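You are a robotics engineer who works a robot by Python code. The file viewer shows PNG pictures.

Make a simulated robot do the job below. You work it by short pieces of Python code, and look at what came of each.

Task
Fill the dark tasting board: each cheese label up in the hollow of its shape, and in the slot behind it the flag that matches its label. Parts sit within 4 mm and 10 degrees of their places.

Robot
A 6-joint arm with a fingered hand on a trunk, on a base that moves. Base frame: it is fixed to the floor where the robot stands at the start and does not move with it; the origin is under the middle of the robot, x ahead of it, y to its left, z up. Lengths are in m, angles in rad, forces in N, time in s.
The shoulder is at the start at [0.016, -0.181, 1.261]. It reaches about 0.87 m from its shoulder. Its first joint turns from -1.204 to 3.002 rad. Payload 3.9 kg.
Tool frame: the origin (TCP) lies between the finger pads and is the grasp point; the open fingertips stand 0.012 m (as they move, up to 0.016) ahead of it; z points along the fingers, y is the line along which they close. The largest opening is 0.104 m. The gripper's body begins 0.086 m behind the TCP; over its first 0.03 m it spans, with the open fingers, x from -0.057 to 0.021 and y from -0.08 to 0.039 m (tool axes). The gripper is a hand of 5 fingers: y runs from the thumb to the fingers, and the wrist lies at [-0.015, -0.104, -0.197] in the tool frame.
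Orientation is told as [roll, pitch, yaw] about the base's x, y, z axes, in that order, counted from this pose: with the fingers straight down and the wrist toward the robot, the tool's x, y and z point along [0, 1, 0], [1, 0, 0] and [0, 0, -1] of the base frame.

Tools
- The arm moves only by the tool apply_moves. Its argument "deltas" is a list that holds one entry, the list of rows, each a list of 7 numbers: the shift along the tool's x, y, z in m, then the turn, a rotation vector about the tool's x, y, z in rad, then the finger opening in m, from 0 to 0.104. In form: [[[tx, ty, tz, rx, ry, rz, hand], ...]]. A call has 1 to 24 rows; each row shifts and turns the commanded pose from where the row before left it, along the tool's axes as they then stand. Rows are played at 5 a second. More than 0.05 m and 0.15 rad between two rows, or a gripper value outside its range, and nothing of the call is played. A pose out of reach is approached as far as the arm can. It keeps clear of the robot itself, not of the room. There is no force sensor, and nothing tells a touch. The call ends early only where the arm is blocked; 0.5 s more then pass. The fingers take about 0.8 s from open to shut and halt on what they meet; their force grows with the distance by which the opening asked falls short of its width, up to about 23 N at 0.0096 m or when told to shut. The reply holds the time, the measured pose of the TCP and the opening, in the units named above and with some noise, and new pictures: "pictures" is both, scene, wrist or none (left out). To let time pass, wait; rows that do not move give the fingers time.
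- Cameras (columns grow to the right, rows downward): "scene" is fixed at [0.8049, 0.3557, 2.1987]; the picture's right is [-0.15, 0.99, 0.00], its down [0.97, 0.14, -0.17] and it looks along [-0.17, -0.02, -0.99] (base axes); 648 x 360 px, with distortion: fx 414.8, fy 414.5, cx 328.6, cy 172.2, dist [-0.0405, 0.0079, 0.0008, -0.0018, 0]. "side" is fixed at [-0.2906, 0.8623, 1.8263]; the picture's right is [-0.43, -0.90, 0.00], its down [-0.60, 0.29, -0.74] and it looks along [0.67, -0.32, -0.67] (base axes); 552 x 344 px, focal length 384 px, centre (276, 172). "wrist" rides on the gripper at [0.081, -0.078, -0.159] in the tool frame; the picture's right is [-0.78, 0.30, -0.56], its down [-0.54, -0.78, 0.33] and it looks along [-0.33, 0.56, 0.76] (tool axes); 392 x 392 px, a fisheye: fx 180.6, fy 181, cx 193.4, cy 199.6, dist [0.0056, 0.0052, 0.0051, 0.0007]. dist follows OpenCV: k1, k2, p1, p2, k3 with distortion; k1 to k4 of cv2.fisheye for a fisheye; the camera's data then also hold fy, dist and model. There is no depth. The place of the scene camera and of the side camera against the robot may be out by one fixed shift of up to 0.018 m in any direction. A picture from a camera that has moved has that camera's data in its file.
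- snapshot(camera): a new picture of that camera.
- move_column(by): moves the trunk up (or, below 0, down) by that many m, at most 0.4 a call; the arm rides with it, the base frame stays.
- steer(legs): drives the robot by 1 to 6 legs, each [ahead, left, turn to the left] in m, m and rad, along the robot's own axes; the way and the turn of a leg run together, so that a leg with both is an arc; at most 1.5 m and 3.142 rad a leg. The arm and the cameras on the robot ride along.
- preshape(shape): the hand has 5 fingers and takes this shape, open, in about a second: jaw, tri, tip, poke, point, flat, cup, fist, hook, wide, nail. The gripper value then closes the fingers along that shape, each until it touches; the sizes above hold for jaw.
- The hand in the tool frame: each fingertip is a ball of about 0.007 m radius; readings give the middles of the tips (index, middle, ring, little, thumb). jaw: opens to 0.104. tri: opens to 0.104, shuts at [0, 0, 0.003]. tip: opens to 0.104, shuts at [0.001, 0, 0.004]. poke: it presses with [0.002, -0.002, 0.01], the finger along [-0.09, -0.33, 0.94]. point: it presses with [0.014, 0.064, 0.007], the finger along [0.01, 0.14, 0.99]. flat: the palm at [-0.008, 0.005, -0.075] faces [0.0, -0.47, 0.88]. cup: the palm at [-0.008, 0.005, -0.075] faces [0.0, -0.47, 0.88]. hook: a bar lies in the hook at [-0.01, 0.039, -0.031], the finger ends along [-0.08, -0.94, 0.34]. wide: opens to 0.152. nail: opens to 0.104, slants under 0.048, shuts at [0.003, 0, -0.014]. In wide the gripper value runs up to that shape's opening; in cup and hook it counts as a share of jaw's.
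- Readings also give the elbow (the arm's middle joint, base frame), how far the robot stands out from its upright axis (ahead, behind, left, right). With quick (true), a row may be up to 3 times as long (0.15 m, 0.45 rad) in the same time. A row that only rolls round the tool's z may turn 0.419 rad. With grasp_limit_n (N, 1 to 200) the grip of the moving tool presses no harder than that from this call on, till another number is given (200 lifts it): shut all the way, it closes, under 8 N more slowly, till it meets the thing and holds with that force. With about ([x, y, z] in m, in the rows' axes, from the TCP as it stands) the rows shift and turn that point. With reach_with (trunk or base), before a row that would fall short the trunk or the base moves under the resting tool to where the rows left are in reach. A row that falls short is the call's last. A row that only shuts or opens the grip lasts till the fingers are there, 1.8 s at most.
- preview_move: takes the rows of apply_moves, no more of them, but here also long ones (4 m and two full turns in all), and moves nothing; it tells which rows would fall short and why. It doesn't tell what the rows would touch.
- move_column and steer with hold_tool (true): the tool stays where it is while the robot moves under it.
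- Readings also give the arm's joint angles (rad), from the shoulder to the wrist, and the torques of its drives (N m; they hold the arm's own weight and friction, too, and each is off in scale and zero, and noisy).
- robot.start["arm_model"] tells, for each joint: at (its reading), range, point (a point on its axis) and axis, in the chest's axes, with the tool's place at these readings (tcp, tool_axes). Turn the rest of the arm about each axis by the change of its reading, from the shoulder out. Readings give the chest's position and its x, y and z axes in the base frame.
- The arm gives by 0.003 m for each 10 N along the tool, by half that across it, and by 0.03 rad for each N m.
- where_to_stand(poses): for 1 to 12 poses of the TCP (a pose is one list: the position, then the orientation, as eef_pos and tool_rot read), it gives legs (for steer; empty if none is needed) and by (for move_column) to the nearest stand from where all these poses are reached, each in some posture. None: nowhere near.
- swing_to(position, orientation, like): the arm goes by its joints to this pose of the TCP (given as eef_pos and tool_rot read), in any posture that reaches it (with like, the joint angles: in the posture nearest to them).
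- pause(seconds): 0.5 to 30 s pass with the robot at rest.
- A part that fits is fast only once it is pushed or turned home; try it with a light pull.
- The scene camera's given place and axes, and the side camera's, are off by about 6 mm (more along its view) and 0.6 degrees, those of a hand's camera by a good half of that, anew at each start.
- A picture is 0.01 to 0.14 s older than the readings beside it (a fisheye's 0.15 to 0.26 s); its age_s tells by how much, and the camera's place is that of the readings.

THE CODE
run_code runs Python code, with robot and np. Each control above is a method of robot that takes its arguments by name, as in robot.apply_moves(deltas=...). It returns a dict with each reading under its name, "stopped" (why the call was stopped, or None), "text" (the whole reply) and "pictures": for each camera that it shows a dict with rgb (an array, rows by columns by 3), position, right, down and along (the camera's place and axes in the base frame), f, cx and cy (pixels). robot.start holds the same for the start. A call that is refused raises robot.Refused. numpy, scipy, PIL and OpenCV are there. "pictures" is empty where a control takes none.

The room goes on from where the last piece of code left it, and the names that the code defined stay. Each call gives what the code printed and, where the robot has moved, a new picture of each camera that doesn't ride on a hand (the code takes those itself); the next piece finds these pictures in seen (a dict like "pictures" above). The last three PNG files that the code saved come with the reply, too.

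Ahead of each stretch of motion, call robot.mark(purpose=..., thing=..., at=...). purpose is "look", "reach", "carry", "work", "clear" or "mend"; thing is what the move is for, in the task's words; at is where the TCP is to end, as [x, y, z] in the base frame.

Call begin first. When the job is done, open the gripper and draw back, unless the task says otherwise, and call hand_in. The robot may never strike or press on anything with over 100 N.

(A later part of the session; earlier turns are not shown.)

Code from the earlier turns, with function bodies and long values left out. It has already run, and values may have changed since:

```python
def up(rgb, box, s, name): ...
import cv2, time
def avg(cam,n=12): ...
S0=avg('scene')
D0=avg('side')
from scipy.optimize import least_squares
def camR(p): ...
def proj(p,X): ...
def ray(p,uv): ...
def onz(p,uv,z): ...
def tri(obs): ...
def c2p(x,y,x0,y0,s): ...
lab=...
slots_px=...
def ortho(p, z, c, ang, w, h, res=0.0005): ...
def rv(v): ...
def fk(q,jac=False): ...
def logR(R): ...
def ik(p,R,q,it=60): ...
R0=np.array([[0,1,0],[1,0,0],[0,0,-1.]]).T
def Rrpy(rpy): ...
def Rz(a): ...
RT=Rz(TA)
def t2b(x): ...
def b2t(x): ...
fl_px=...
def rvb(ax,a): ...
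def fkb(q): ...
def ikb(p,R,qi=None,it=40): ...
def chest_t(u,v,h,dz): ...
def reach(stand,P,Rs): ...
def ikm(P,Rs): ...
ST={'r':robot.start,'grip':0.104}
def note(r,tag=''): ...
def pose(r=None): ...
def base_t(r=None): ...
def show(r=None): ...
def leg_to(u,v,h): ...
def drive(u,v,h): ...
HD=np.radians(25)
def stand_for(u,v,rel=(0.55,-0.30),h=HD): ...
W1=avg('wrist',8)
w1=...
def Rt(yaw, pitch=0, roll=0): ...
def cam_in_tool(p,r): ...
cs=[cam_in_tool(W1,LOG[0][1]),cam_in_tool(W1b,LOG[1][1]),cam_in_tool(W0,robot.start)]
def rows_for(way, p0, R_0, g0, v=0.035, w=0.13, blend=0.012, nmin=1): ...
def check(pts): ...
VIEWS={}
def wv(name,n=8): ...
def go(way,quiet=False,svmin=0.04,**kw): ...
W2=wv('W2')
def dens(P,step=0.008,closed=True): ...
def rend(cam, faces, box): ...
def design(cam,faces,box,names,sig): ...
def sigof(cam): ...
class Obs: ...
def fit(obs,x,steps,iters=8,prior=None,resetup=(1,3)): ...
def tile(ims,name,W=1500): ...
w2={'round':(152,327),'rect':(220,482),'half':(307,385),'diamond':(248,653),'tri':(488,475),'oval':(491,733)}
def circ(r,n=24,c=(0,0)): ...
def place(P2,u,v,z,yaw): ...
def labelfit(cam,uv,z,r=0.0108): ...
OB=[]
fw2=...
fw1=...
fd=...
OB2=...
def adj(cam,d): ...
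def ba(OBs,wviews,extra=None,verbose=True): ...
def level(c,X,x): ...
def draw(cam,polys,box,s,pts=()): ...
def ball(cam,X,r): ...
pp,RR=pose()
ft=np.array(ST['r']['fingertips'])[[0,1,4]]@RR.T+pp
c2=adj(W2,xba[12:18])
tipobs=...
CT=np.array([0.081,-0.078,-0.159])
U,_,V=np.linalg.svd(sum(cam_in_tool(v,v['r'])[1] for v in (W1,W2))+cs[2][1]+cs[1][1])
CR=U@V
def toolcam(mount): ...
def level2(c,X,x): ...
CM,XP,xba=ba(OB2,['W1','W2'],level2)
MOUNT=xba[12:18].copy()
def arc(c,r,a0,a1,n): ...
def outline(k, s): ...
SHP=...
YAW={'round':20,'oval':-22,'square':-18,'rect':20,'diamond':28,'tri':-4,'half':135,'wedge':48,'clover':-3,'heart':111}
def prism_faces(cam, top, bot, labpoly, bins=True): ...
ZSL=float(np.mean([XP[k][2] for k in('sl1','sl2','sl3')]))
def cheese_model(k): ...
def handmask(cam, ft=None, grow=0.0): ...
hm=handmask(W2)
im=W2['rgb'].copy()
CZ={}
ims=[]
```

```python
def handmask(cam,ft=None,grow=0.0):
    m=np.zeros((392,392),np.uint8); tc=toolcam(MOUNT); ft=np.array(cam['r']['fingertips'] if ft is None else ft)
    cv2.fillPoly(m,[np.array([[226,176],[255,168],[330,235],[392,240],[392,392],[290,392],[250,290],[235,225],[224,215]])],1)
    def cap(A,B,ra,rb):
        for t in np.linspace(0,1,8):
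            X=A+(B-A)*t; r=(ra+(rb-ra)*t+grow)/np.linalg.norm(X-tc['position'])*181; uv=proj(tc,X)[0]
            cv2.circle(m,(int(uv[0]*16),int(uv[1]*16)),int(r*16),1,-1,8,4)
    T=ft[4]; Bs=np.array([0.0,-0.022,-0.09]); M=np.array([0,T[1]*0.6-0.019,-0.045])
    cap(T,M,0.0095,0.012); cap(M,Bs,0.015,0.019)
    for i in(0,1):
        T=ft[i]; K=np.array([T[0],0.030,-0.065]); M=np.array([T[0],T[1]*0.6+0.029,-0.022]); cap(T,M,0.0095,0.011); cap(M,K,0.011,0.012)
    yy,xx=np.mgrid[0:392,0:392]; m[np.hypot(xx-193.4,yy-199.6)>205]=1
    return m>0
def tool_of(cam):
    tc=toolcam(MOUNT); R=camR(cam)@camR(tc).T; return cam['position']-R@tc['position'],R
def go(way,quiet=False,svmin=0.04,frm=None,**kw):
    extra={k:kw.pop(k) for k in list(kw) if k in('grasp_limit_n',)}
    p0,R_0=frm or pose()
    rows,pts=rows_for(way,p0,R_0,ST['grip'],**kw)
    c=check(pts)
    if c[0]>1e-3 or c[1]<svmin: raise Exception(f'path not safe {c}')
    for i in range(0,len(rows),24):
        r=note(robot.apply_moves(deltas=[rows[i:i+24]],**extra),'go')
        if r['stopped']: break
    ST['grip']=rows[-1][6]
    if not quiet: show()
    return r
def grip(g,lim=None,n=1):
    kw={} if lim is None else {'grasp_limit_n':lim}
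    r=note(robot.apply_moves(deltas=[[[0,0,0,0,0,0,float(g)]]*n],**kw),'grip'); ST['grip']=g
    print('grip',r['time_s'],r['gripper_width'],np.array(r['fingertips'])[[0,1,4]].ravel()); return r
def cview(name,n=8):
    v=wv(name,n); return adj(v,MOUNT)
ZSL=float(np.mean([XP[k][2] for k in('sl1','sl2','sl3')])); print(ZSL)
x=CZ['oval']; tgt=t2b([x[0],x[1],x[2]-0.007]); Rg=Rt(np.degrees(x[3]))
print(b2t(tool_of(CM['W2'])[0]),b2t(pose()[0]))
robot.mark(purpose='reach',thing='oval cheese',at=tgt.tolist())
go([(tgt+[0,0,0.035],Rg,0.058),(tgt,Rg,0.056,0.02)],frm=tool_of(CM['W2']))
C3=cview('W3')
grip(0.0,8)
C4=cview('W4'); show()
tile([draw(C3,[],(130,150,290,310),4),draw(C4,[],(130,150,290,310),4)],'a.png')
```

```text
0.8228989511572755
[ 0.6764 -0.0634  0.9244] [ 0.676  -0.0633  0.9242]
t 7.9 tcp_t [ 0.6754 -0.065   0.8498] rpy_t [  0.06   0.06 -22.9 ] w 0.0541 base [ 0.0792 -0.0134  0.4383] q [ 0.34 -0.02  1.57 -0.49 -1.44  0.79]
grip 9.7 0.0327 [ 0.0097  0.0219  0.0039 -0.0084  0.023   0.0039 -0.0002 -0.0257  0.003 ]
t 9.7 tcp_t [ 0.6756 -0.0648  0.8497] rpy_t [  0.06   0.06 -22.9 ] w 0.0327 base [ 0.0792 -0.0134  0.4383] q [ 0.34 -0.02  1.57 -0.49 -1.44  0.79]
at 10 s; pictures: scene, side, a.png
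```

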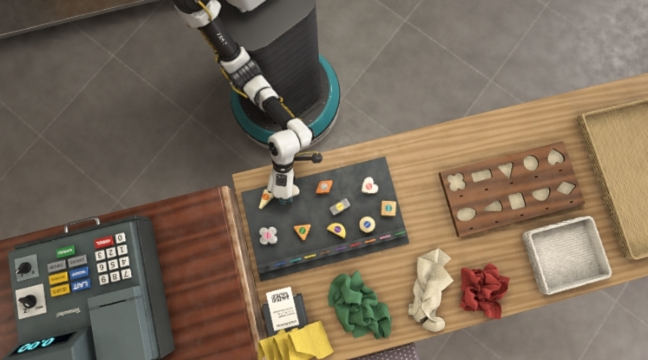

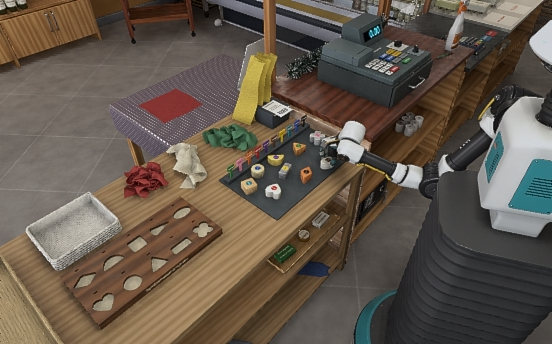

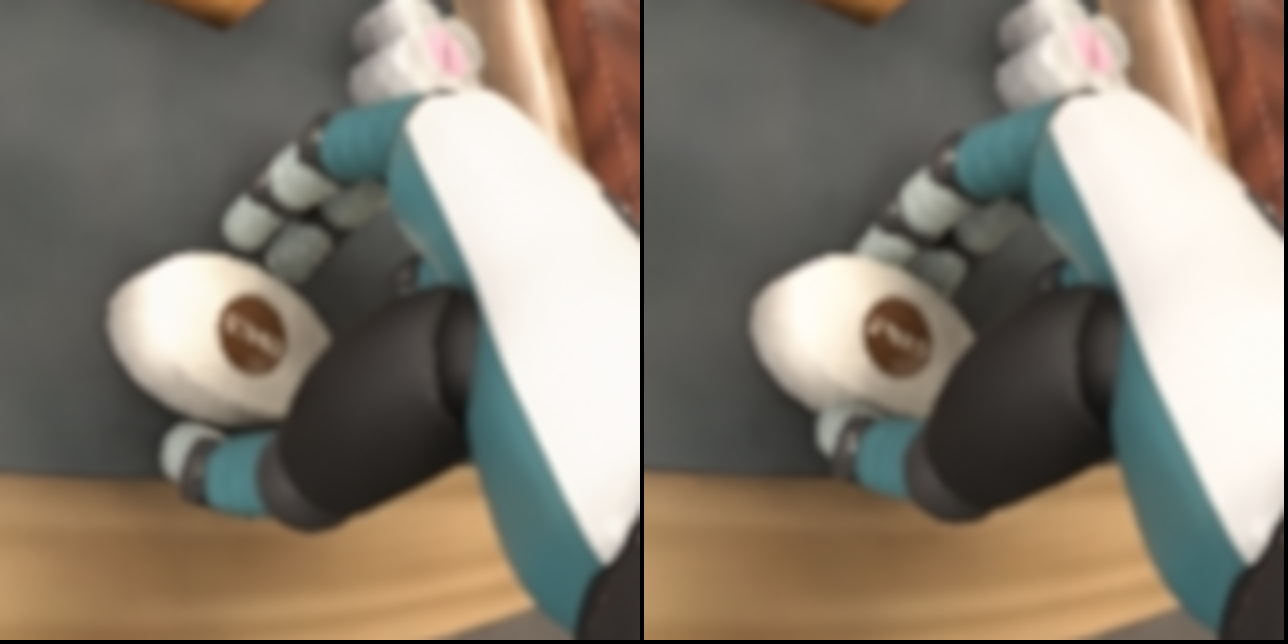

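```python
def cheese_free(k,shape,h):
    o=outline(k,shape); lb=circ(0.0108 if k!='wedge' else 0.0102,20)
    def m(x,cam):   # u,v,z,yaw,tilt_u,tilt_v (table frame; origin at the label)
        R=RT@rv([x[4],x[5],0])@Rz(x[3]); c=t2b(x[:3]); f=lambda P,z:np.column_stack([P,np.full(len(P),z)])@R.T+c
        return prism_faces(cam,f(o,0),f(o,-h),f(lb,0))
    return m
def fit_cheese(k,cam,x0,free=(1,1,0,1,0,0),prior=(.004,.004,.002,.2,.03,.03),mask=None,band=3):
    mod=cheese_free(k,CZ[k][5:],CZ[k][4]); x0=np.r_[x0,np.zeros(6-len(x0))]
    o=Obs(cam,mod,x0,band=band,mask=handmask(cam) if mask is None else mask,grad=('bg','top','side'))
    st=np.array([.0004,.0004,.0006,.015,.02,.02])*free
    if k=='round': st[3]=0
    x,sd=fit([o],x0,st,iters=10,prior=prior,resetup=(1,3,5)); return x,sd,o
for C in (C3,C4):
    x,sd,o=fit_cheese('oval',C,CZ['oval'][:4]); print(x,np.degrees(x[3]),sd,o.rms)
def to_tool(x,cam):
    p,R=tool_of(cam); return R.T@(t2b(x[:3])-p), R.T@RT@rv([x[4],x[5],0])@Rz(x[3])
def from_tool(ih,cam):
    p,R=tool_of(cam); c=b2t(p+R@ih[0]); M=RT.T@R@ih[1]; zz=M[:,2]; ax=np.cross([0,0,1.],zz); 
    t=ax/max(np.linalg.norm(ax),1e-12)*np.arcsin(np.linalg.norm(ax)); Y=rv(t).T@M
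    return np.r_[c,np.arctan2(Y[1,0],Y[0,0]),t[0],t[1]]
IH=to_tool(x,C4); print(IH[0])
ims=[o.vis(x,6)]
def offset(P,d):
    n=len(P); e=np.roll(P,-1,0)-P; N=np.stack([e[:,1],-e[:,0]],1); N/=np.linalg.norm(N,axis=1)[:,None]; Np=np.roll(N,1,0); out=[]
    for i in range(n):
        c=N[i]@Np[i]; cr=Np[i,0]*N[i,1]-Np[i,1]*N[i,0]
        if cr>0 and c<0.7:
            a0=np.arctan2(Np[i,1],Np[i,0]); a1=a0+np.arctan2(cr,c); out+=list(arc(P[i],d,a0,a1,4))
        else: out.append(P[i]+d*(N[i]+Np[i])/(1+c))
    return np.array(out)
ZB=float(np.mean([XP['S'+k][2] for k in SHP])); print(ZB)
def hollow_faces(k,u,v,z,yaw,clr,dep,i0=0,sfx=''):
    o=dens(offset(outline(k,CZ[k][5:]),clr),0.012)
    return [(place(o,u,v,z,yaw),{'wall'+sfx:1}),(place(o,u,v,z-dep,yaw),{'floor'+sfx:1},[i0+1])]
HZ={}
for k in SHP:
    c=b2t(XP['S'+k]); x=np.array([c[0]-0.049,c[1],0,0.002,0.007])
    mod=lambda x,cam,k=k:hollow_faces(k,x[0],x[1],ZB,x[2],x[3],x[4])
    obs=[Obs(CM['S0'],mod,x,band=2,pad=4),Obs(CM['D0'],mod,x,band=2,pad=4)]
    x,sd=fit(obs,x,[.0007,.0007,0 if k=='round' else .03,.0005,.001],iters=8); HZ[k]=x
    print(k,x,'slot',c[:2]-x[:2],[round(float(o.rms),1) for o in obs]); ims.append(obs[1].vis(x,5))
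tile(ims,'a.png')
```

```text
[ 0.6745 -0.0651  0.8559 -0.4207  0.      0.    ] -24.102263249680668 [0.     0.0001 0.     0.0042 0.     0.    ] 6.638232992102344
[ 0.6737 -0.0649  0.8559 -0.4389  0.      0.    ] -25.146016596977613 [0.     0.     0.     0.0046 0.     0.    ] 5.2599335794448265
[-0.0005 -0.0008 -0.0068]
0.8441713275770809
round [0.78   0.7434 0.     0.0013 0.0092] slot [0.0493 0.0002] [6.3, 6.6]
oval [ 0.8904  0.4794 -0.0168  0.0018  0.009 ] slot [0.0477 0.0011] [4.6, 6.1]
square [0.8903 0.6555 0.0063 0.0019 0.0084] slot [0.0487 0.0001] [5.8, 7.1]
rect [0.78   0.5675 0.0099 0.0011 0.0069] slot [0.0495 0.0005] [5.8, 6.3]
diamond [0.8895 0.8314 0.0084 0.002  0.0085] slot [ 0.0488 -0.0002] [6.4, 7.7]
tri [ 0.7805  0.6556 -0.003   0.0016  0.0082] slot [0.0487 0.0002] [7.6, 8.6]
half [0.8889 0.7434 0.0149 0.0013 0.0095] slot [ 0.0499 -0.0001] [5.8, 6.5]
wedge [ 0.8899  0.5733 -0.0123  0.001   0.0083] slot [ 0.0494 -0.005 ] [6.5, 6.2]
clover [0.7804 0.4798 0.0096 0.0015 0.0085] slot [ 0.0495 -0.0003] [5.8, 6.9]
heart [0.7791 0.8313 0.0205 0.0012 0.0087] slot [0.0501 0.0002] [6.2, 6.7]
at 10 s; pictures: a.png
```

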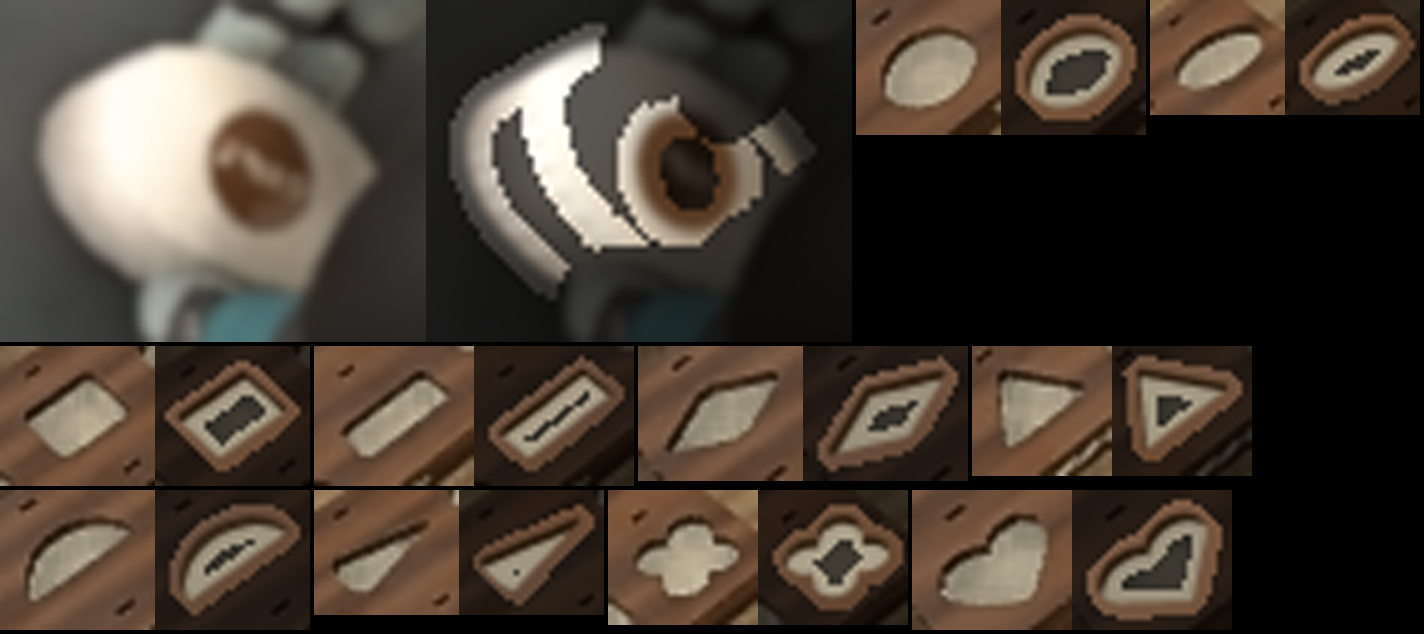

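```python
def rel_now(rel,z,b=None):   # base-frame point at rel (robot axes) for the present stand
    b=base_t() if b is None else b; d=Rz(b[2])@np.array([rel[0],rel[1],0]); return t2b([b[0]+d[0],b[1]+d[1],z])
def tcp_rel():
    b=base_t(); p=b2t(pose()[0]); return (Rz(-b[2])@np.array([p[0]-b[0],p[1]-b[1],0]))[:2]
def drive_tcp(u,v,h=HD):
    s=stand_for(u,v,tcp_rel(),h)
    assert s[0]<0.252,s
    return drive(*s)
robot.mark(purpose='carry',thing='oval cheese',at=t2b([0.890,0.4795,0.862]).tolist())
p,R=pose()
go([(p+[0,0,0.045],R,0.0,0.025),(rel_now((0.565,-0.335),0.945),Rt(2),0.0)])
C5=cview('W5')
drive_tcp(0.890,0.4795)
C6=cview('W6'); print(ST['r']['stands out'])
tile([draw(C5,[],(130,150,290,310),4)],'a.png'); tile([draw(C6,[],(0,60,300,330),4)],'b.png')
```

```text
t 11.6 tcp_t [ 0.732  -0.0774  0.9439] rpy_t [-0.29 -0.06  1.97] w 0.0331 base [ 0.0792 -0.0134  0.4383] q [ 0.53  0.18  1.64 -0.06 -1.55  0.34]
t 15.4 tcp_t [0.8886 0.4858 0.9461] rpy_t [-0.29 -0.17  2.02] w 0.0336 base [0.2336 0.5487 0.4383] q [ 0.53  0.18  1.64 -0.06 -1.54  0.35]
[0.622, 0.321, 0.284, 0.4]
at 15 s; pictures: scene, side, a.png, b.png
```

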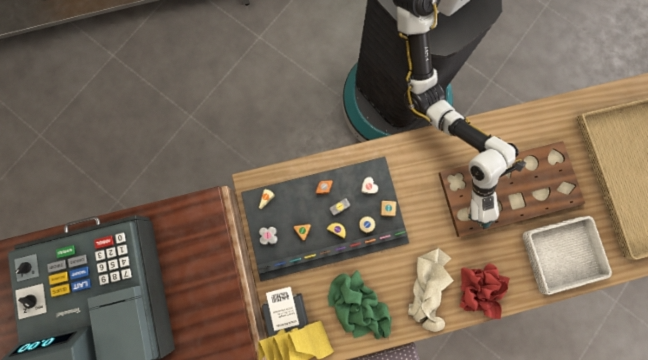

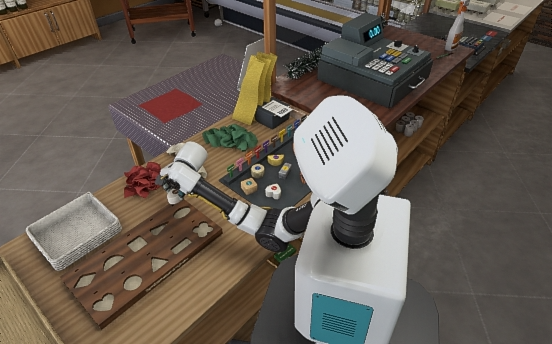

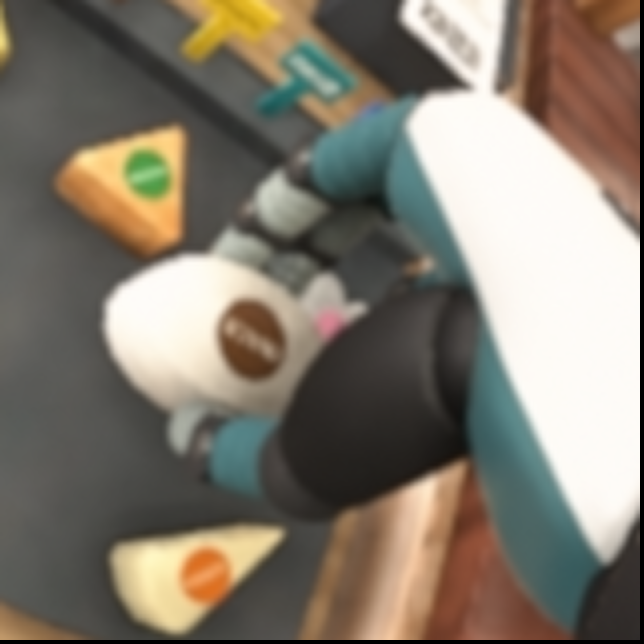

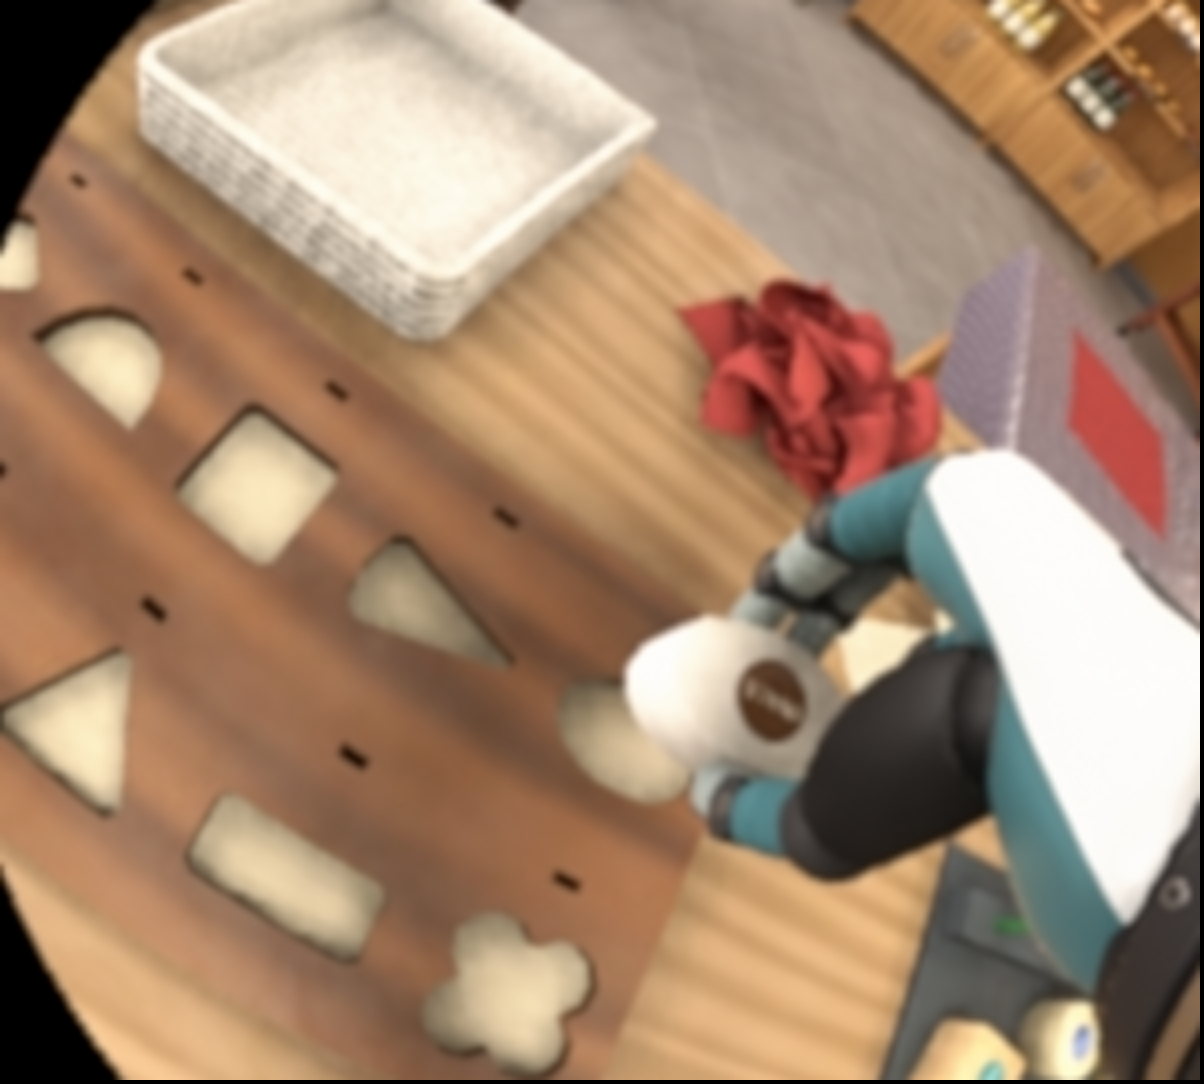

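```python
class Obs2(Obs):
    def __init__(s,*a,rbf=('bg',),sp=9,extra=None,**k):
        s.rbf,s.sp,s.extra=rbf,sp,extra; Obs.__init__(s,*a,grad=(),**k)
    def setup(s,x):
        Obs.setup(s,x); x0,y0,x1,y1=s.box; yy,xx=np.nonzero(s.m)
        gx,gy=np.meshgrid(np.arange(0,x1-x0+s.sp,s.sp),np.arange(0,y1-y0+s.sp,s.sp))
        G=np.exp(-((xx[:,None]-gx.ravel())**2+(yy[:,None]-gy.ravel())**2)/(2*(0.75*s.sp)**2))
        B=design(s.cam,s.model(x,s.cam),s.box,s.names,s.sig)[s.m]; s.G={}
        for n in s.rbf:
            if n in s.names: s.G[n]=G[:,(G*B[:,[s.names.index(n)]]).sum(0)>3]
        s.E=[] if s.extra is None else [cv2.GaussianBlur(e.astype(np.float32),(0,0),1.2)[y0:y1,x0:x1][s.m] for e in s.extra]
    def A(s,x):
        B=design(s.cam,s.model(x,s.cam),s.box,s.names,s.sig)[s.m]; s.nb=B.shape[1]+len(s.E)
        return np.column_stack([B]+[B[:,0]*e for e in s.E]+[B[:,[s.names.index(n)]]*G for n,G in s.G.items()])
    def res(s,x,rew=False):
        A=s.A(x).astype(float); lam=np.r_[np.full(s.nb,1e-4),np.full(A.shape[1]-s.nb,0.05)]
        for it in range(3 if rew else 1):
            Aw=A*s.w[:,None]; C=np.linalg.solve(Aw.T@A+np.diag(lam),Aw.T@s.y); r=A@C-s.y
            if rew: s.w=1/(1+(r**2).mean(1)/s.scale**2)
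        s.C=C; s.pred=A@C; s.rms=np.sqrt(np.median((r**2).mean(1))) if len(r) else 0
        return (r*np.sqrt(s.w)[:,None]).ravel()
def handmasks(cam):
    # (always in front: thumb, palm), (fingers)
    ft=np.array(cam['r']['fingertips']); tc=toolcam(MOUNT); a=np.zeros((392,392),np.uint8); b=a.copy()
    cv2.fillPoly(a,[np.array([[226,176],[255,168],[330,235],[392,240],[392,392],[290,392],[250,290],[235,225],[224,215]])],1)
    def cap(m,A,B,ra,rb):
        for t in np.linspace(0,1,8):
            X=A+(B-A)*t; r=(ra+(rb-ra)*t)/np.linalg.norm(X-tc['position'])*181; uv=proj(tc,X)[0]
            cv2.circle(m,(int(uv[0]*16),int(uv[1]*16)),int(r*16),1,-1,8,4)
    T=ft[4]; Bs=np.array([0.0,-0.022,-0.09]); M=np.array([0,T[1]*0.6-0.019,-0.045])
    cap(a,T,M,0.0095,0.012); cap(a,M,Bs,0.015,0.019)
    for i in(0,1):
        T=ft[i]; K=np.array([T[0],0.030,-0.065]); M=np.array([T[0],T[1]*0.6+0.029,-0.022]); cap(b,T,M,0.007,0.008); cap(b,M,K,0.009,0.011)
    yy,xx=np.mgrid[0:392,0:392]; a[np.hypot(xx-193.4,yy-199.6)>205]=1
    return a>0,b>0
def fit_cheese(k,cam,x0,free=(1,1,0,1,0,0),prior=(.004,.004,.002,.2,.05,.05),mask=None,band=3,held=False,iters=10):
    mod=cheese_free(k,CZ[k][5:],CZ[k][4]); x0=np.r_[x0,np.zeros(6-len(x0))]; a,b=handmasks(cam)
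    m=a if held else handmask(cam)
    if mask is not None: m=m|mask
    o=Obs2(cam,mod,x0,band=band,mask=m,rbf=('bg','top','side'),extra=[b] if held else None,scale=8)
    st=np.array([.0004,.0004,.0006,.015,.02,.02])*free
    if k=='round': st[3]=0
    x,sd=fit([o],x0,st,iters=iters,prior=prior,resetup=(1,3,5)); return x,sd,o
def fx(x): return 'uvz %s yaw %.1f tilt %s'%(x[:3],np.degrees(x[3]),np.degrees(x[4:6]).round(1))
def fih(ih): return 'in hand %s rot %s'%((ih[0]*1000).round(1),np.degrees(logR(ih[1]@R0)).round(1))
t=time.time(); ims=[]
for C in (C3,C4):
    x,sd,o=fit_cheese('oval',C,CZ['oval'][:4],held=True); print(fx(x),o.rms,fih(to_tool(x,C)))
IH=to_tool(x,C4); ims.append(o.vis(x,6))
for C in (C4,C5,C6):
    x,sd,o=fit_cheese('oval',C,from_tool(IH,C),held=True,free=(1,1,0,1,1,1)); print(fx(x),o.rms,fih(to_tool(x,C))); ims.append(o.vis(x,6))
print(time.time()-t)
def slot_poly(u,v,z,yaw=0,a=0.0020,b=0.0058): return place([[a,b],[-a,b],[-a,-b],[a,-b]],u,v,z,yaw)
def find_slot(cam,X,mask=None,search=7,size=False):
    uv=proj(cam,X)[0]
    if not(4<uv[0]<387 and 4<uv[1]<387): return None
    if mask is not None and mask[max(0,int(uv[1])-4):int(uv[1])+6,max(0,int(uv[0])-4):int(uv[0])+6].any(): return None
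    g=cam['rgb'].sum(2).astype(np.float32); d=cv2.GaussianBlur(g,(0,0),1.2)/np.maximum(cv2.medianBlur(cv2.GaussianBlur(g/3,(0,0),1).astype(np.uint8),15)*3.0,1)
    yy,xx=np.mgrid[0:392,0:392]; d[np.hypot(xx-uv[0],yy-uv[1])>search]=9; j,i=np.unravel_index(d.argmin(),d.shape)
    if d[j,i]>0.85: return None
    c=b2t(onz(cam,[i,j],X[2])[0]); mod=lambda x,cam:[(slot_poly(x[0],x[1],X[2],0,x[2],x[3]),{'slot':1})]
    x0=[c[0],c[1],0.002,0.0058]; o=Obs(cam,mod,x0,band=3,pad=5,mask=mask,scale=15)
    x,sd=fit([o],x0,[.0004,.0004,.0003*size,.0004*size],iters=6,resetup=(1,))
    return proj(cam,t2b([x[0],x[1],X[2]]))[0],x,o
m6=handmask(C6); SLO={}
for k in SHP:
    s=find_slot(C6,XP['S'+k],m6,size=True)
    if s is not None: print(k,s[1],'vs',b2t(XP['S'+k])[:2],s[2].rms); SLO[k]=s[0]
tile(ims,'a.png')
```

```text
uvz [ 0.6745 -0.0647  0.8559] yaw -22.9 tilt [0. 0.] 2.0948550158760146 in hand [ 0.2 -0.1 -6.8] rot [-0.1  0.   0. ]
uvz [ 0.6739 -0.0647  0.8559] yaw -23.3 tilt [0. 0.] 1.9726589235800815 in hand [-0.3 -0.7 -6.8] rot [-0.   0.   0.5]
uvz [ 0.6739 -0.0648  0.8559] yaw -23.8 tilt [ 0.7 -1.3] 1.984620167027271 in hand [-0.3 -0.7 -6.8] rot [-1.   1.2  1. ]
uvz [ 0.7317 -0.0771  0.9526] yaw -1.0 tilt [ 2.5 -0.8] 2.356159429493924 in hand [-0.1 -1.6 -6.8] rot [-0.7  2.9  3. ]
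uvz [0.888  0.4865 0.951 ] yaw -2.3 tilt [ 2.  -0.8] 2.1279937568370886 in hand [-0.2 -1.8 -6.8] rot [-0.6  2.3  4.4]
3.975323438644409
square [0.9425 0.6598 0.0016 0.0054] vs [0.939  0.6556] 1.1708881549559806
rect [0.8317 0.5711 0.0017 0.0049] vs [0.8295 0.568 ] 1.4325374810200429
diamond [0.9428 0.8376 0.0009 0.0041] vs [0.9384 0.8312] 2.7018466036852993
tri [0.8318 0.6595 0.0017 0.0052] vs [0.8293 0.6558] 1.7779364085016753
half [0.9427 0.7484 0.0016 0.0051] vs [0.9388 0.7433] 1.5491458213539775
wedge [0.9424 0.5714 0.0017 0.0056] vs [0.9393 0.5683] 1.4913203885183832
clover [0.8317 0.4828 0.0015 0.005 ] vs [0.8299 0.4795] 1.20816877586854
at 15 s; pictures: a.png
```

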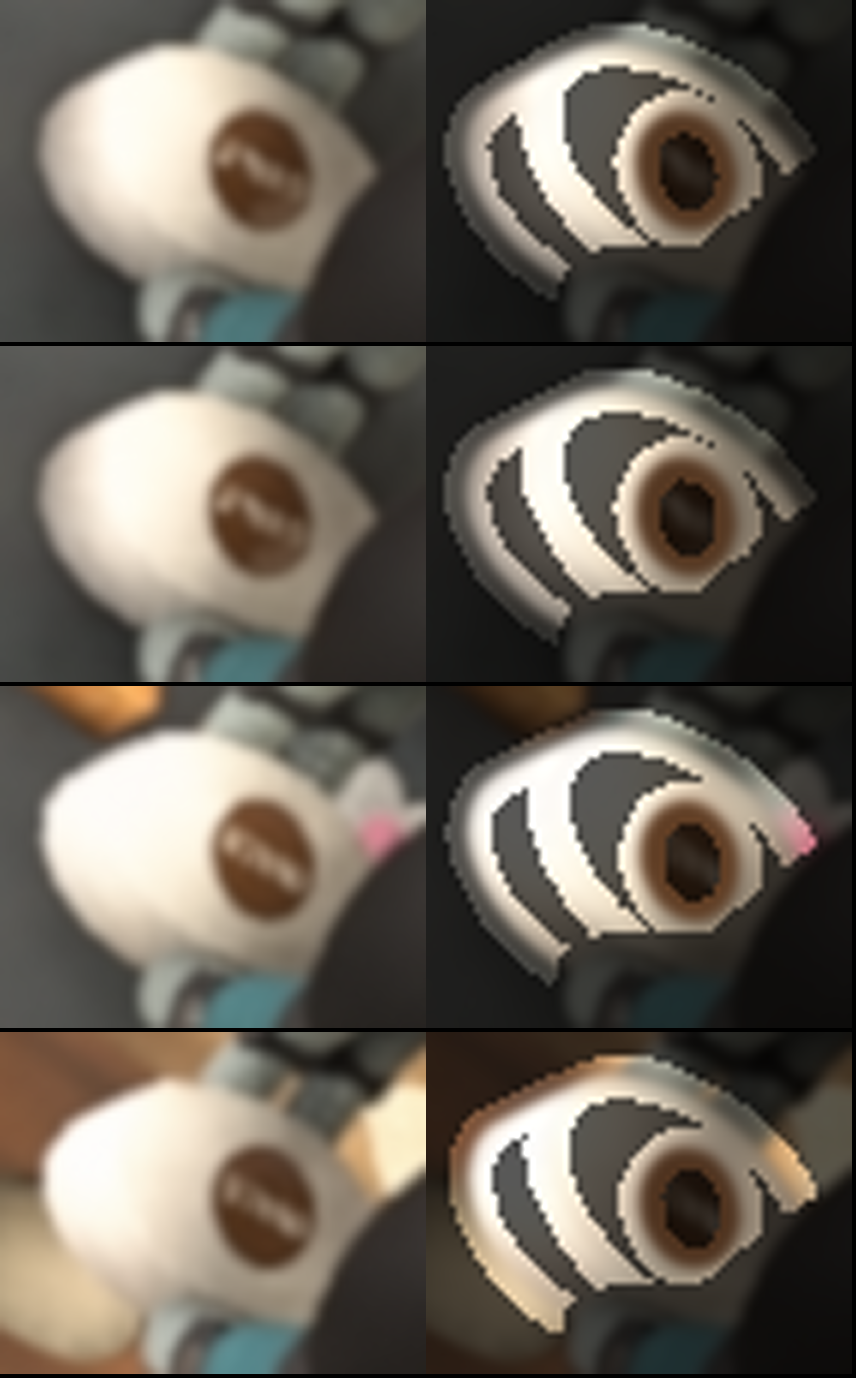

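```python
COL={'clover':(0,0),'rect':(0,1),'tri':(0,2),'round':(0,3),'heart':(0,4),'oval':(1,0),'wedge':(1,1),'square':(1,2),'half':(1,3),'diamond':(1,4)}
Sg=np.array([b2t(XP['S'+k]) for k in COL]); Ag=np.array([[1,*COL[k]] for k in COL],float)
cg=np.linalg.lstsq(Ag,Sg,rcond=None)[0]; print(cg)
PU,PV=cg[1,0],cg[2,1]
SLOT={k:np.array([0.8295+PU*COL[k][0],0.4798+PV*COL[k][1],ZB]) for k in COL}
def wadj(cam,d):
    # world-frame correction about the tool point: shift d[:3], turn d[3:]
    p,_=tool_of(cam); Rw=rv(RT@d[3:6]); c=dict(cam); c['position']=p+Rw@(cam['position']-p)+RT@d[:3]; c['right'],c['down'],c['along']=(Rw@camR(cam)).T; return c
def pnp(cam,X,uv,sg=(.006,.006,.0015,.004,.004,.01),spx=0.15,verbose=True):
    X=np.array(X); uv=np.array(uv); sg=np.array(sg)
    f=lambda d:np.r_[((proj(wadj(cam,d),X)-uv)/spx).ravel(),d/sg]
    s=least_squares(f,np.zeros(6),loss='soft_l1',f_scale=2,x_scale=0.001); sd=np.sqrt(np.diag(np.linalg.inv(s.jac.T@s.jac)))
    if verbose: print('pnp n',len(X),'mm',(s.x[:3]*1000).round(1),'deg',np.degrees(s.x[3:]).round(2),'sd',(sd[:3]*1000).round(2),'res px',np.abs(s.fun[:-6]*spx).max().round(2),np.sqrt(np.mean((s.fun[:-6]*spx)**2)).round(2))
    return wadj(cam,s.x),s.x
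B6,d6=pnp(C6,[t2b(SLOT[k]) for k in SLO],[SLO[k] for k in SLO])
print({k:(proj(B6,t2b(SLOT[k]))[0]-SLO[k]).round(2).tolist() for k in SLO})
def heldmask(cam,k,ih,grow=3):
    F=cheese_free(k,CZ[k][5:],CZ[k][4])(from_tool(ih,cam),cam); m=np.zeros((392,392),np.uint8)
    for f in F: cv2.fillPoly(m,[np.round(proj(cam,f[0])*16).astype(np.int32)],1,8,4)
    return cv2.dilate(m,np.ones((2*grow+1,2*grow+1)))>0
IH=to_tool(x,C6); mm=m6|heldmask(C6,'oval',IH)
def fit_hollow(k,cam,mask,x0=None):
    mod=lambda x,cam:hollow_faces(k,x[0],x[1],ZB,x[2],x[3],x[4])
    x=np.array([SLOT[k][0]-0.049,SLOT[k][1]+(0.004 if k=='wedge' else 0),0,0.0016,0.0085]) if x0 is None else x0
    o=Obs2(cam,mod,x,band=3,mask=mask,rbf=('bg','floor','wall'),scale=8)
    x,sd=fit([o],x,[.0004,.0004,0 if k=='round' else .015,.0003,0],iters=8); return x,o
ims=[]
for k in ['oval','wedge','square','half','tri','rect','clover']:
    x_,o=fit_hollow(k,B6,mm); print(k,x_,(x_[:2]-SLOT[k][:2]).round(4),o.rms); ims.append(o.vis(x_,5))
tile(ims,'a.png')
```

```text
[[ 0.8296  0.4801  0.8441]
 [ 0.1093  0.0001  0.0001]
 [-0.0001  0.0878 -0.    ]]
pnp n 7 mm [-1.6 -3.3 -2. ] deg [-0.12  0.31  0.06] sd [0.43 0.25 0.47] res px 0.21 0.09
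{'square': [-0.06, 0.09], 'rect': [-0.02, -0.1], 'diamond': [-0.01, -0.02], 'tri': [-0.0, -0.16], 'half': [-0.08, 0.03], 'wedge': [0.07, 0.21], 'clover': [0.08, -0.02]}
oval [ 0.889   0.481  -0.0585  0.001   0.0085] [-0.0498  0.0012] 1.068629295845593
wedge [0.8897 0.5753 0.01   0.0019 0.0085] [-0.0491  0.0078] 1.0877223422503763
square [ 0.8899  0.6553 -0.0121  0.0027  0.0085] [-0.0488 -0.0001] 1.6196755429513536
half [ 0.8884  0.7422 -0.0234  0.0015  0.0085] [-0.0503 -0.0009] 1.3513080152800496
tri [0.7812 0.655  0.0025 0.0021 0.0085] [-0.0483 -0.0004] 1.8377128683978061
rect [0.7804 0.5675 0.0065 0.0019 0.0085] [-0.0491 -0.0001] 1.357802140797682
clover [0.7805 0.4801 0.0107 0.0021 0.0085] [-0.049   0.0003] 1.285326161639812
at 15 s; pictures: a.png
```

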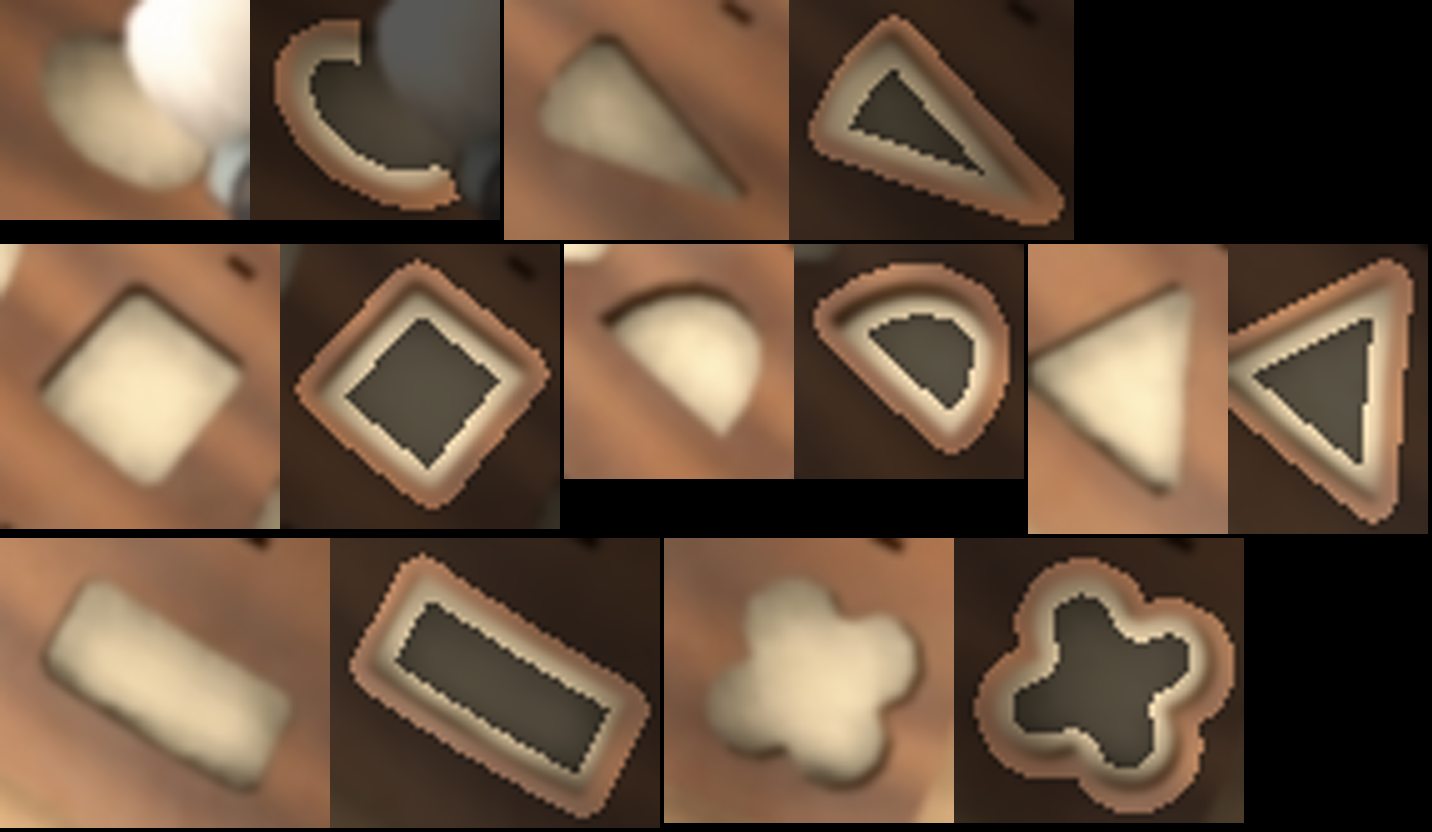

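```python
HOL={k:np.array([SLOT[k][0]-0.049,SLOT[k][1]]) for k in COL}; HOL['wedge'][1]+=0.006
HC={k:CZ[k][2]-ZSL for k in COL}; print(HC)
def tool_for(ih,pos_t,yaw=0):
    R=RT@Rz(yaw)@ih[1].T; return t2b(pos_t)-R@ih[0],R
def locate(cam,mask,keys=None,verbose=True,guess=None):
    ob={}
    g=cam if guess is None else wadj(cam,guess)
    for k in (keys or [k for k in COL if k not in FLAGGED]):
        s=find_slot(g,t2b(SLOT[k]),mask,search=8)
        if s is not None and s[2].rms<4: ob[k]=s[0]
    B,d=pnp(cam,[t2b(SLOT[k]) for k in ob],[ob[k] for k in ob],verbose=verbose); B['slots']=ob
    return B,d
FLAGGED=set()
def slot_poly(u,v,z,yaw=0,a=0.0017,b=0.0053): return place([[a,b],[-a,b],[-a,-b],[a,-b]],u,v,z,yaw)
def overlay(B,k,x,box=(130,180,240,290),s=7,yaw=0):
    F=cheese_free(k,CZ[k][5:],CZ[k][4]); R=RT@rv([x[4],x[5],0])@Rz(x[3]); o=dens(outline(k,CZ[k][5:])); f=lambda z:np.column_stack([o,np.full(len(o),z)])@R.T+t2b(x[:3])
    return draw(B,[(f(0),(0,255,0)),(f(-CZ[k][4]),(0,160,255)),(place(dens(offset(outline(k,CZ[k][5:]),0.002)),*HOL[k],ZB,0),(255,0,0))],box,s)
def bottom(k,x): return x[:3]+rv([x[4],x[5],0])@np.array([0,0,-CZ[k][4]])
k='oval'
p,R=tool_for(IH,[*HOL[k],ZB+HC[k]+0.003])
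go([(p+[0,0,0.02],R,0.0),(p,R,0.0,0.015)],frm=tool_of(B6))
C7=cview('W7'); x,sd,o=fit_cheese(k,C7,from_tool(IH,C7),held=True,free=(1,1,0,1,1,1)); IH=to_tool(x,C7); print(fih(IH))
B7,d7=locate(C7,handmask(C7)|heldmask(C7,k,IH),guess=d6); x=from_tool(IH,B7); print(fx(x),'bottom err mm',(bottom(k,x)-[*HOL[k],ZB])*1000)
tile([overlay(B7,k,x),draw(B7,[],(130,180,240,290),7)],'a.png',1600)
```

```text
{'clover': np.float64(0.034014679881457566), 'rect': np.float64(0.032428252241975986), 'tri': np.float64(0.03683835587492512), 'round': np.float64(0.035288241063765935), 'heart': np.float64(0.03301584244402578), 'oval': np.float64(0.03298480959192529), 'wedge': np.float64(0.03729071394068628), 'square': np.float64(0.035624677837906016), 'half': np.float64(0.03292034407743394), 'diamond': np.float64(0.03826433655591699)}
t 16.8 tcp_t [0.8925 0.4818 0.8765] rpy_t [-2.12  0.63  4.09] w 0.0336 base [0.2336 0.5487 0.4383] q [ 0.46  0.18  1.51 -0.08 -1.36  0.32]
in hand [-0.2 -1.9 -6.8] rot [-2.   2.5  3.1]
pnp n 6 mm [-1.2 -0.9 -2.4] deg [-0.2   0.34  0.13] sd [0.17 0.13 0.36] res px 0.19 0.1
uvz [0.8894 0.4821 0.8796] yaw 1.1 tilt [ 0.3 -1. ] bottom err mm [0.1479 2.4137 3.8179]
at 17 s; pictures: scene, side, a.png
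```

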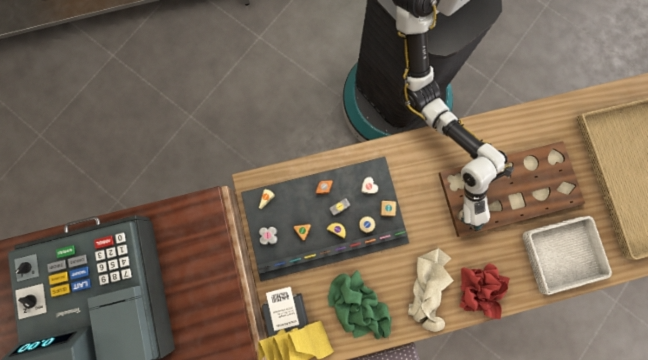

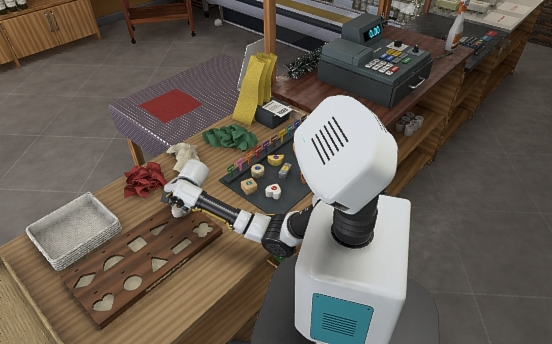

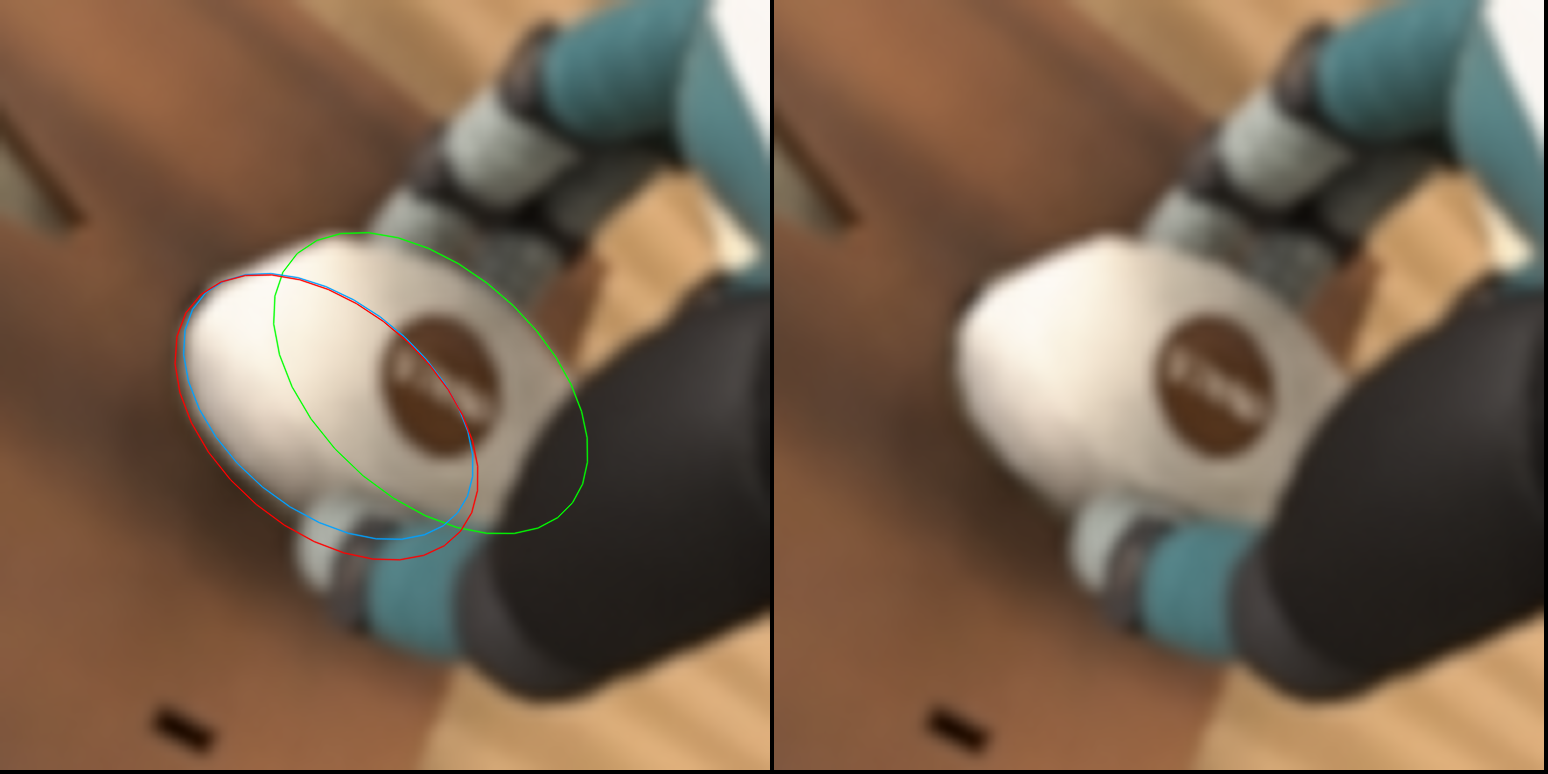

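```python
def step_t(d,dyaw=0,g=None,**kw):
    # small shift in the table frame and turn about the vertical
    p,R=pose(); return go([(p+t2b(d),Rz(dyaw)@R,ST['grip'] if g is None else g)],**kw)
def held_state(k,name):
    global IH,DG
    C=cview(name); x,sd,o=fit_cheese(k,C,from_tool(IH,C),held=True,free=(1,1,0,1,1,1),prior=(.004,.004,.002,.2,.02,.02)); IH=to_tool(x,C); print(fih(IH),round(float(o.rms),1))
    B,DG=locate(C,handmask(C)|heldmask(C,k,IH),guess=DG); x=from_tool(IH,B); e=bottom(k,x)-[*HOL[k],ZB]
    print(fx(x),'bottom err mm',(e*1000).round(1),'tool',b2t(tool_of(B)[0])); return B,x,e
DG=d7; print('tool',b2t(tool_of(B7)[0]))
step_t([0.0002,-0.0023,-0.002],np.radians(-0.7))
B8,x,e=held_state('oval','W8')
```

```text
tool [0.8911 0.4821 0.8728]
t 17.4 tcp_t [0.8931 0.478  0.8752] rpy_t [-2.29  0.4   3.57] w 0.0336 base [0.2336 0.5487 0.4383] q [ 0.46  0.18  1.51 -0.08 -1.35  0.33]
in hand [-0.2 -1.9 -6.8] rot [-1.3  2.   4.2] 2.2
pnp n 6 mm [-2.3  1.8 -0.7] deg [-0.18  0.58  0.65] sd [0.18 0.14 0.38] res px 0.32 0.14
uvz [0.8894 0.4814 0.88  ] yaw -0.1 tilt [-0.3 -0.5] bottom err mm [-0.1  1.5  4.2] tool [0.8911 0.4815 0.8731]
at 17 s; pictures: scene, side
```

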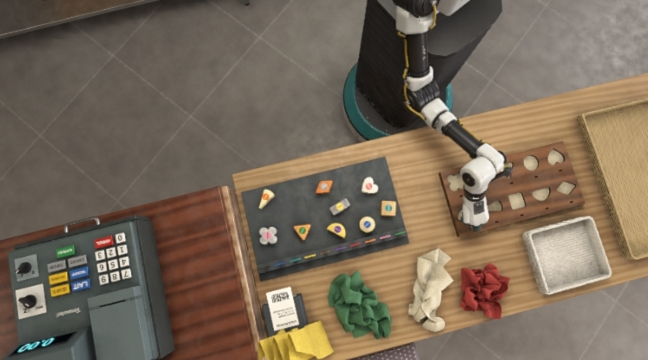

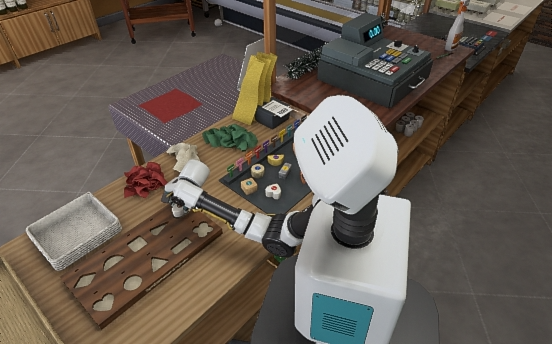

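```python
print([VIEWS[n]['age_s'] for n in ('W6','W7','W8')], VIEWS['W8']['std'])
B8b,x,e=held_state('oval','W8b')
r=note(robot.pause(seconds=0.5),'pause'); show()
B8c,x,e=held_state('oval','W8c')
for n in ('W5','W6','W7','W8','W8c'): v=VIEWS[n]; print(n,cam_in_tool(v,v['r'])[0],v['r']['joint angles'],v['r']['joint torques'],v['r']['chest position'],v['r']['chest axes'][2])
```

```text
[0.254, 0.237, 0.251] 4.1267257
in hand [-0.2 -1.9 -6.8] rot [-1.6  2.   4. ] 2.3
pnp n 6 mm [-2.2  1.8 -0.8] deg [-0.15  0.56  0.69] sd [0.18 0.14 0.37] res px 0.27 0.13
uvz [0.8894 0.4814 0.8799] yaw 0.1 tilt [-0.3 -0.9] bottom err mm [0.1 1.4 4.1] tool [0.8912 0.4814 0.8731]
t 17.9 tcp_t [0.8931 0.4781 0.8752] rpy_t [-2.29  0.4   3.57] w 0.0336 base [0.2336 0.5487 0.4383] q [ 0.46  0.18  1.51 -0.08 -1.35  0.33]
in hand [-0.1 -1.8 -6.8] rot [-0.9  1.6  3.3] 2.2
pnp n 6 mm [-1.3 -0.4 -2. ] deg [-0.24  0.28  0.2 ] sd [0.17 0.13 0.37] res px 0.2 0.12
uvz [0.8903 0.4794 0.8787] yaw 0.4 tilt [-0.8 -0.5] bottom err mm [ 0.8 -0.8  2.9] tool [0.892  0.4794 0.8719]
W5 [ 0.0816 -0.0767 -0.1607] [0.531, 0.185, 0.0, 1.642, -0.059, -1.546, 0.342] [15.22, 3.44, 0.72, 7.19, -0.98, 0.84, 0.01] [0.0632, -0.0015, 1.2617] [0.019, 0.0169, 0.9997]
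W6 [ 0.0817 -0.0768 -0.1571] [0.531, 0.185, 0.0, 1.642, -0.061, -1.545, 0.346] [15.13, 4.01, 0.66, 7.2, -0.86, 0.72, 0.01] [-0.0055, 0.5771, 1.2602] [0.0188, 0.0175, 0.9997]
W7 [ 0.0821 -0.0779 -0.1578] [0.463, 0.175, 0.0, 1.51, -0.075, -1.36, 0.323] [15.06, 4.05, 0.64, 7.68, -1.04, 0.74, -0.03] [-0.006, 0.5758, 1.2614] [0.0188, 0.0169, 0.9997]
W8 [ 0.0826 -0.0777 -0.1577] [0.457, 0.176, 0.0, 1.51, -0.082, -1.351, 0.332] [14.95, 3.68, 0.68, 7.31, -1.12, 0.83, 0.01] [-0.006, 0.5758, 1.2614] [0.0189, 0.0169, 0.9997]
W8c [ 0.0827 -0.0777 -0.1577] [0.457, 0.176, 0.0, 1.508, -0.082, -1.351, 0.332] [15.36, 3.15, 0.7, 7.47, -1.01, 0.73, -0.03] [-0.006, 0.5759, 1.2614] [0.0188, 0.0169, 0.9997]
at 18 s; pictures: scene, side
```

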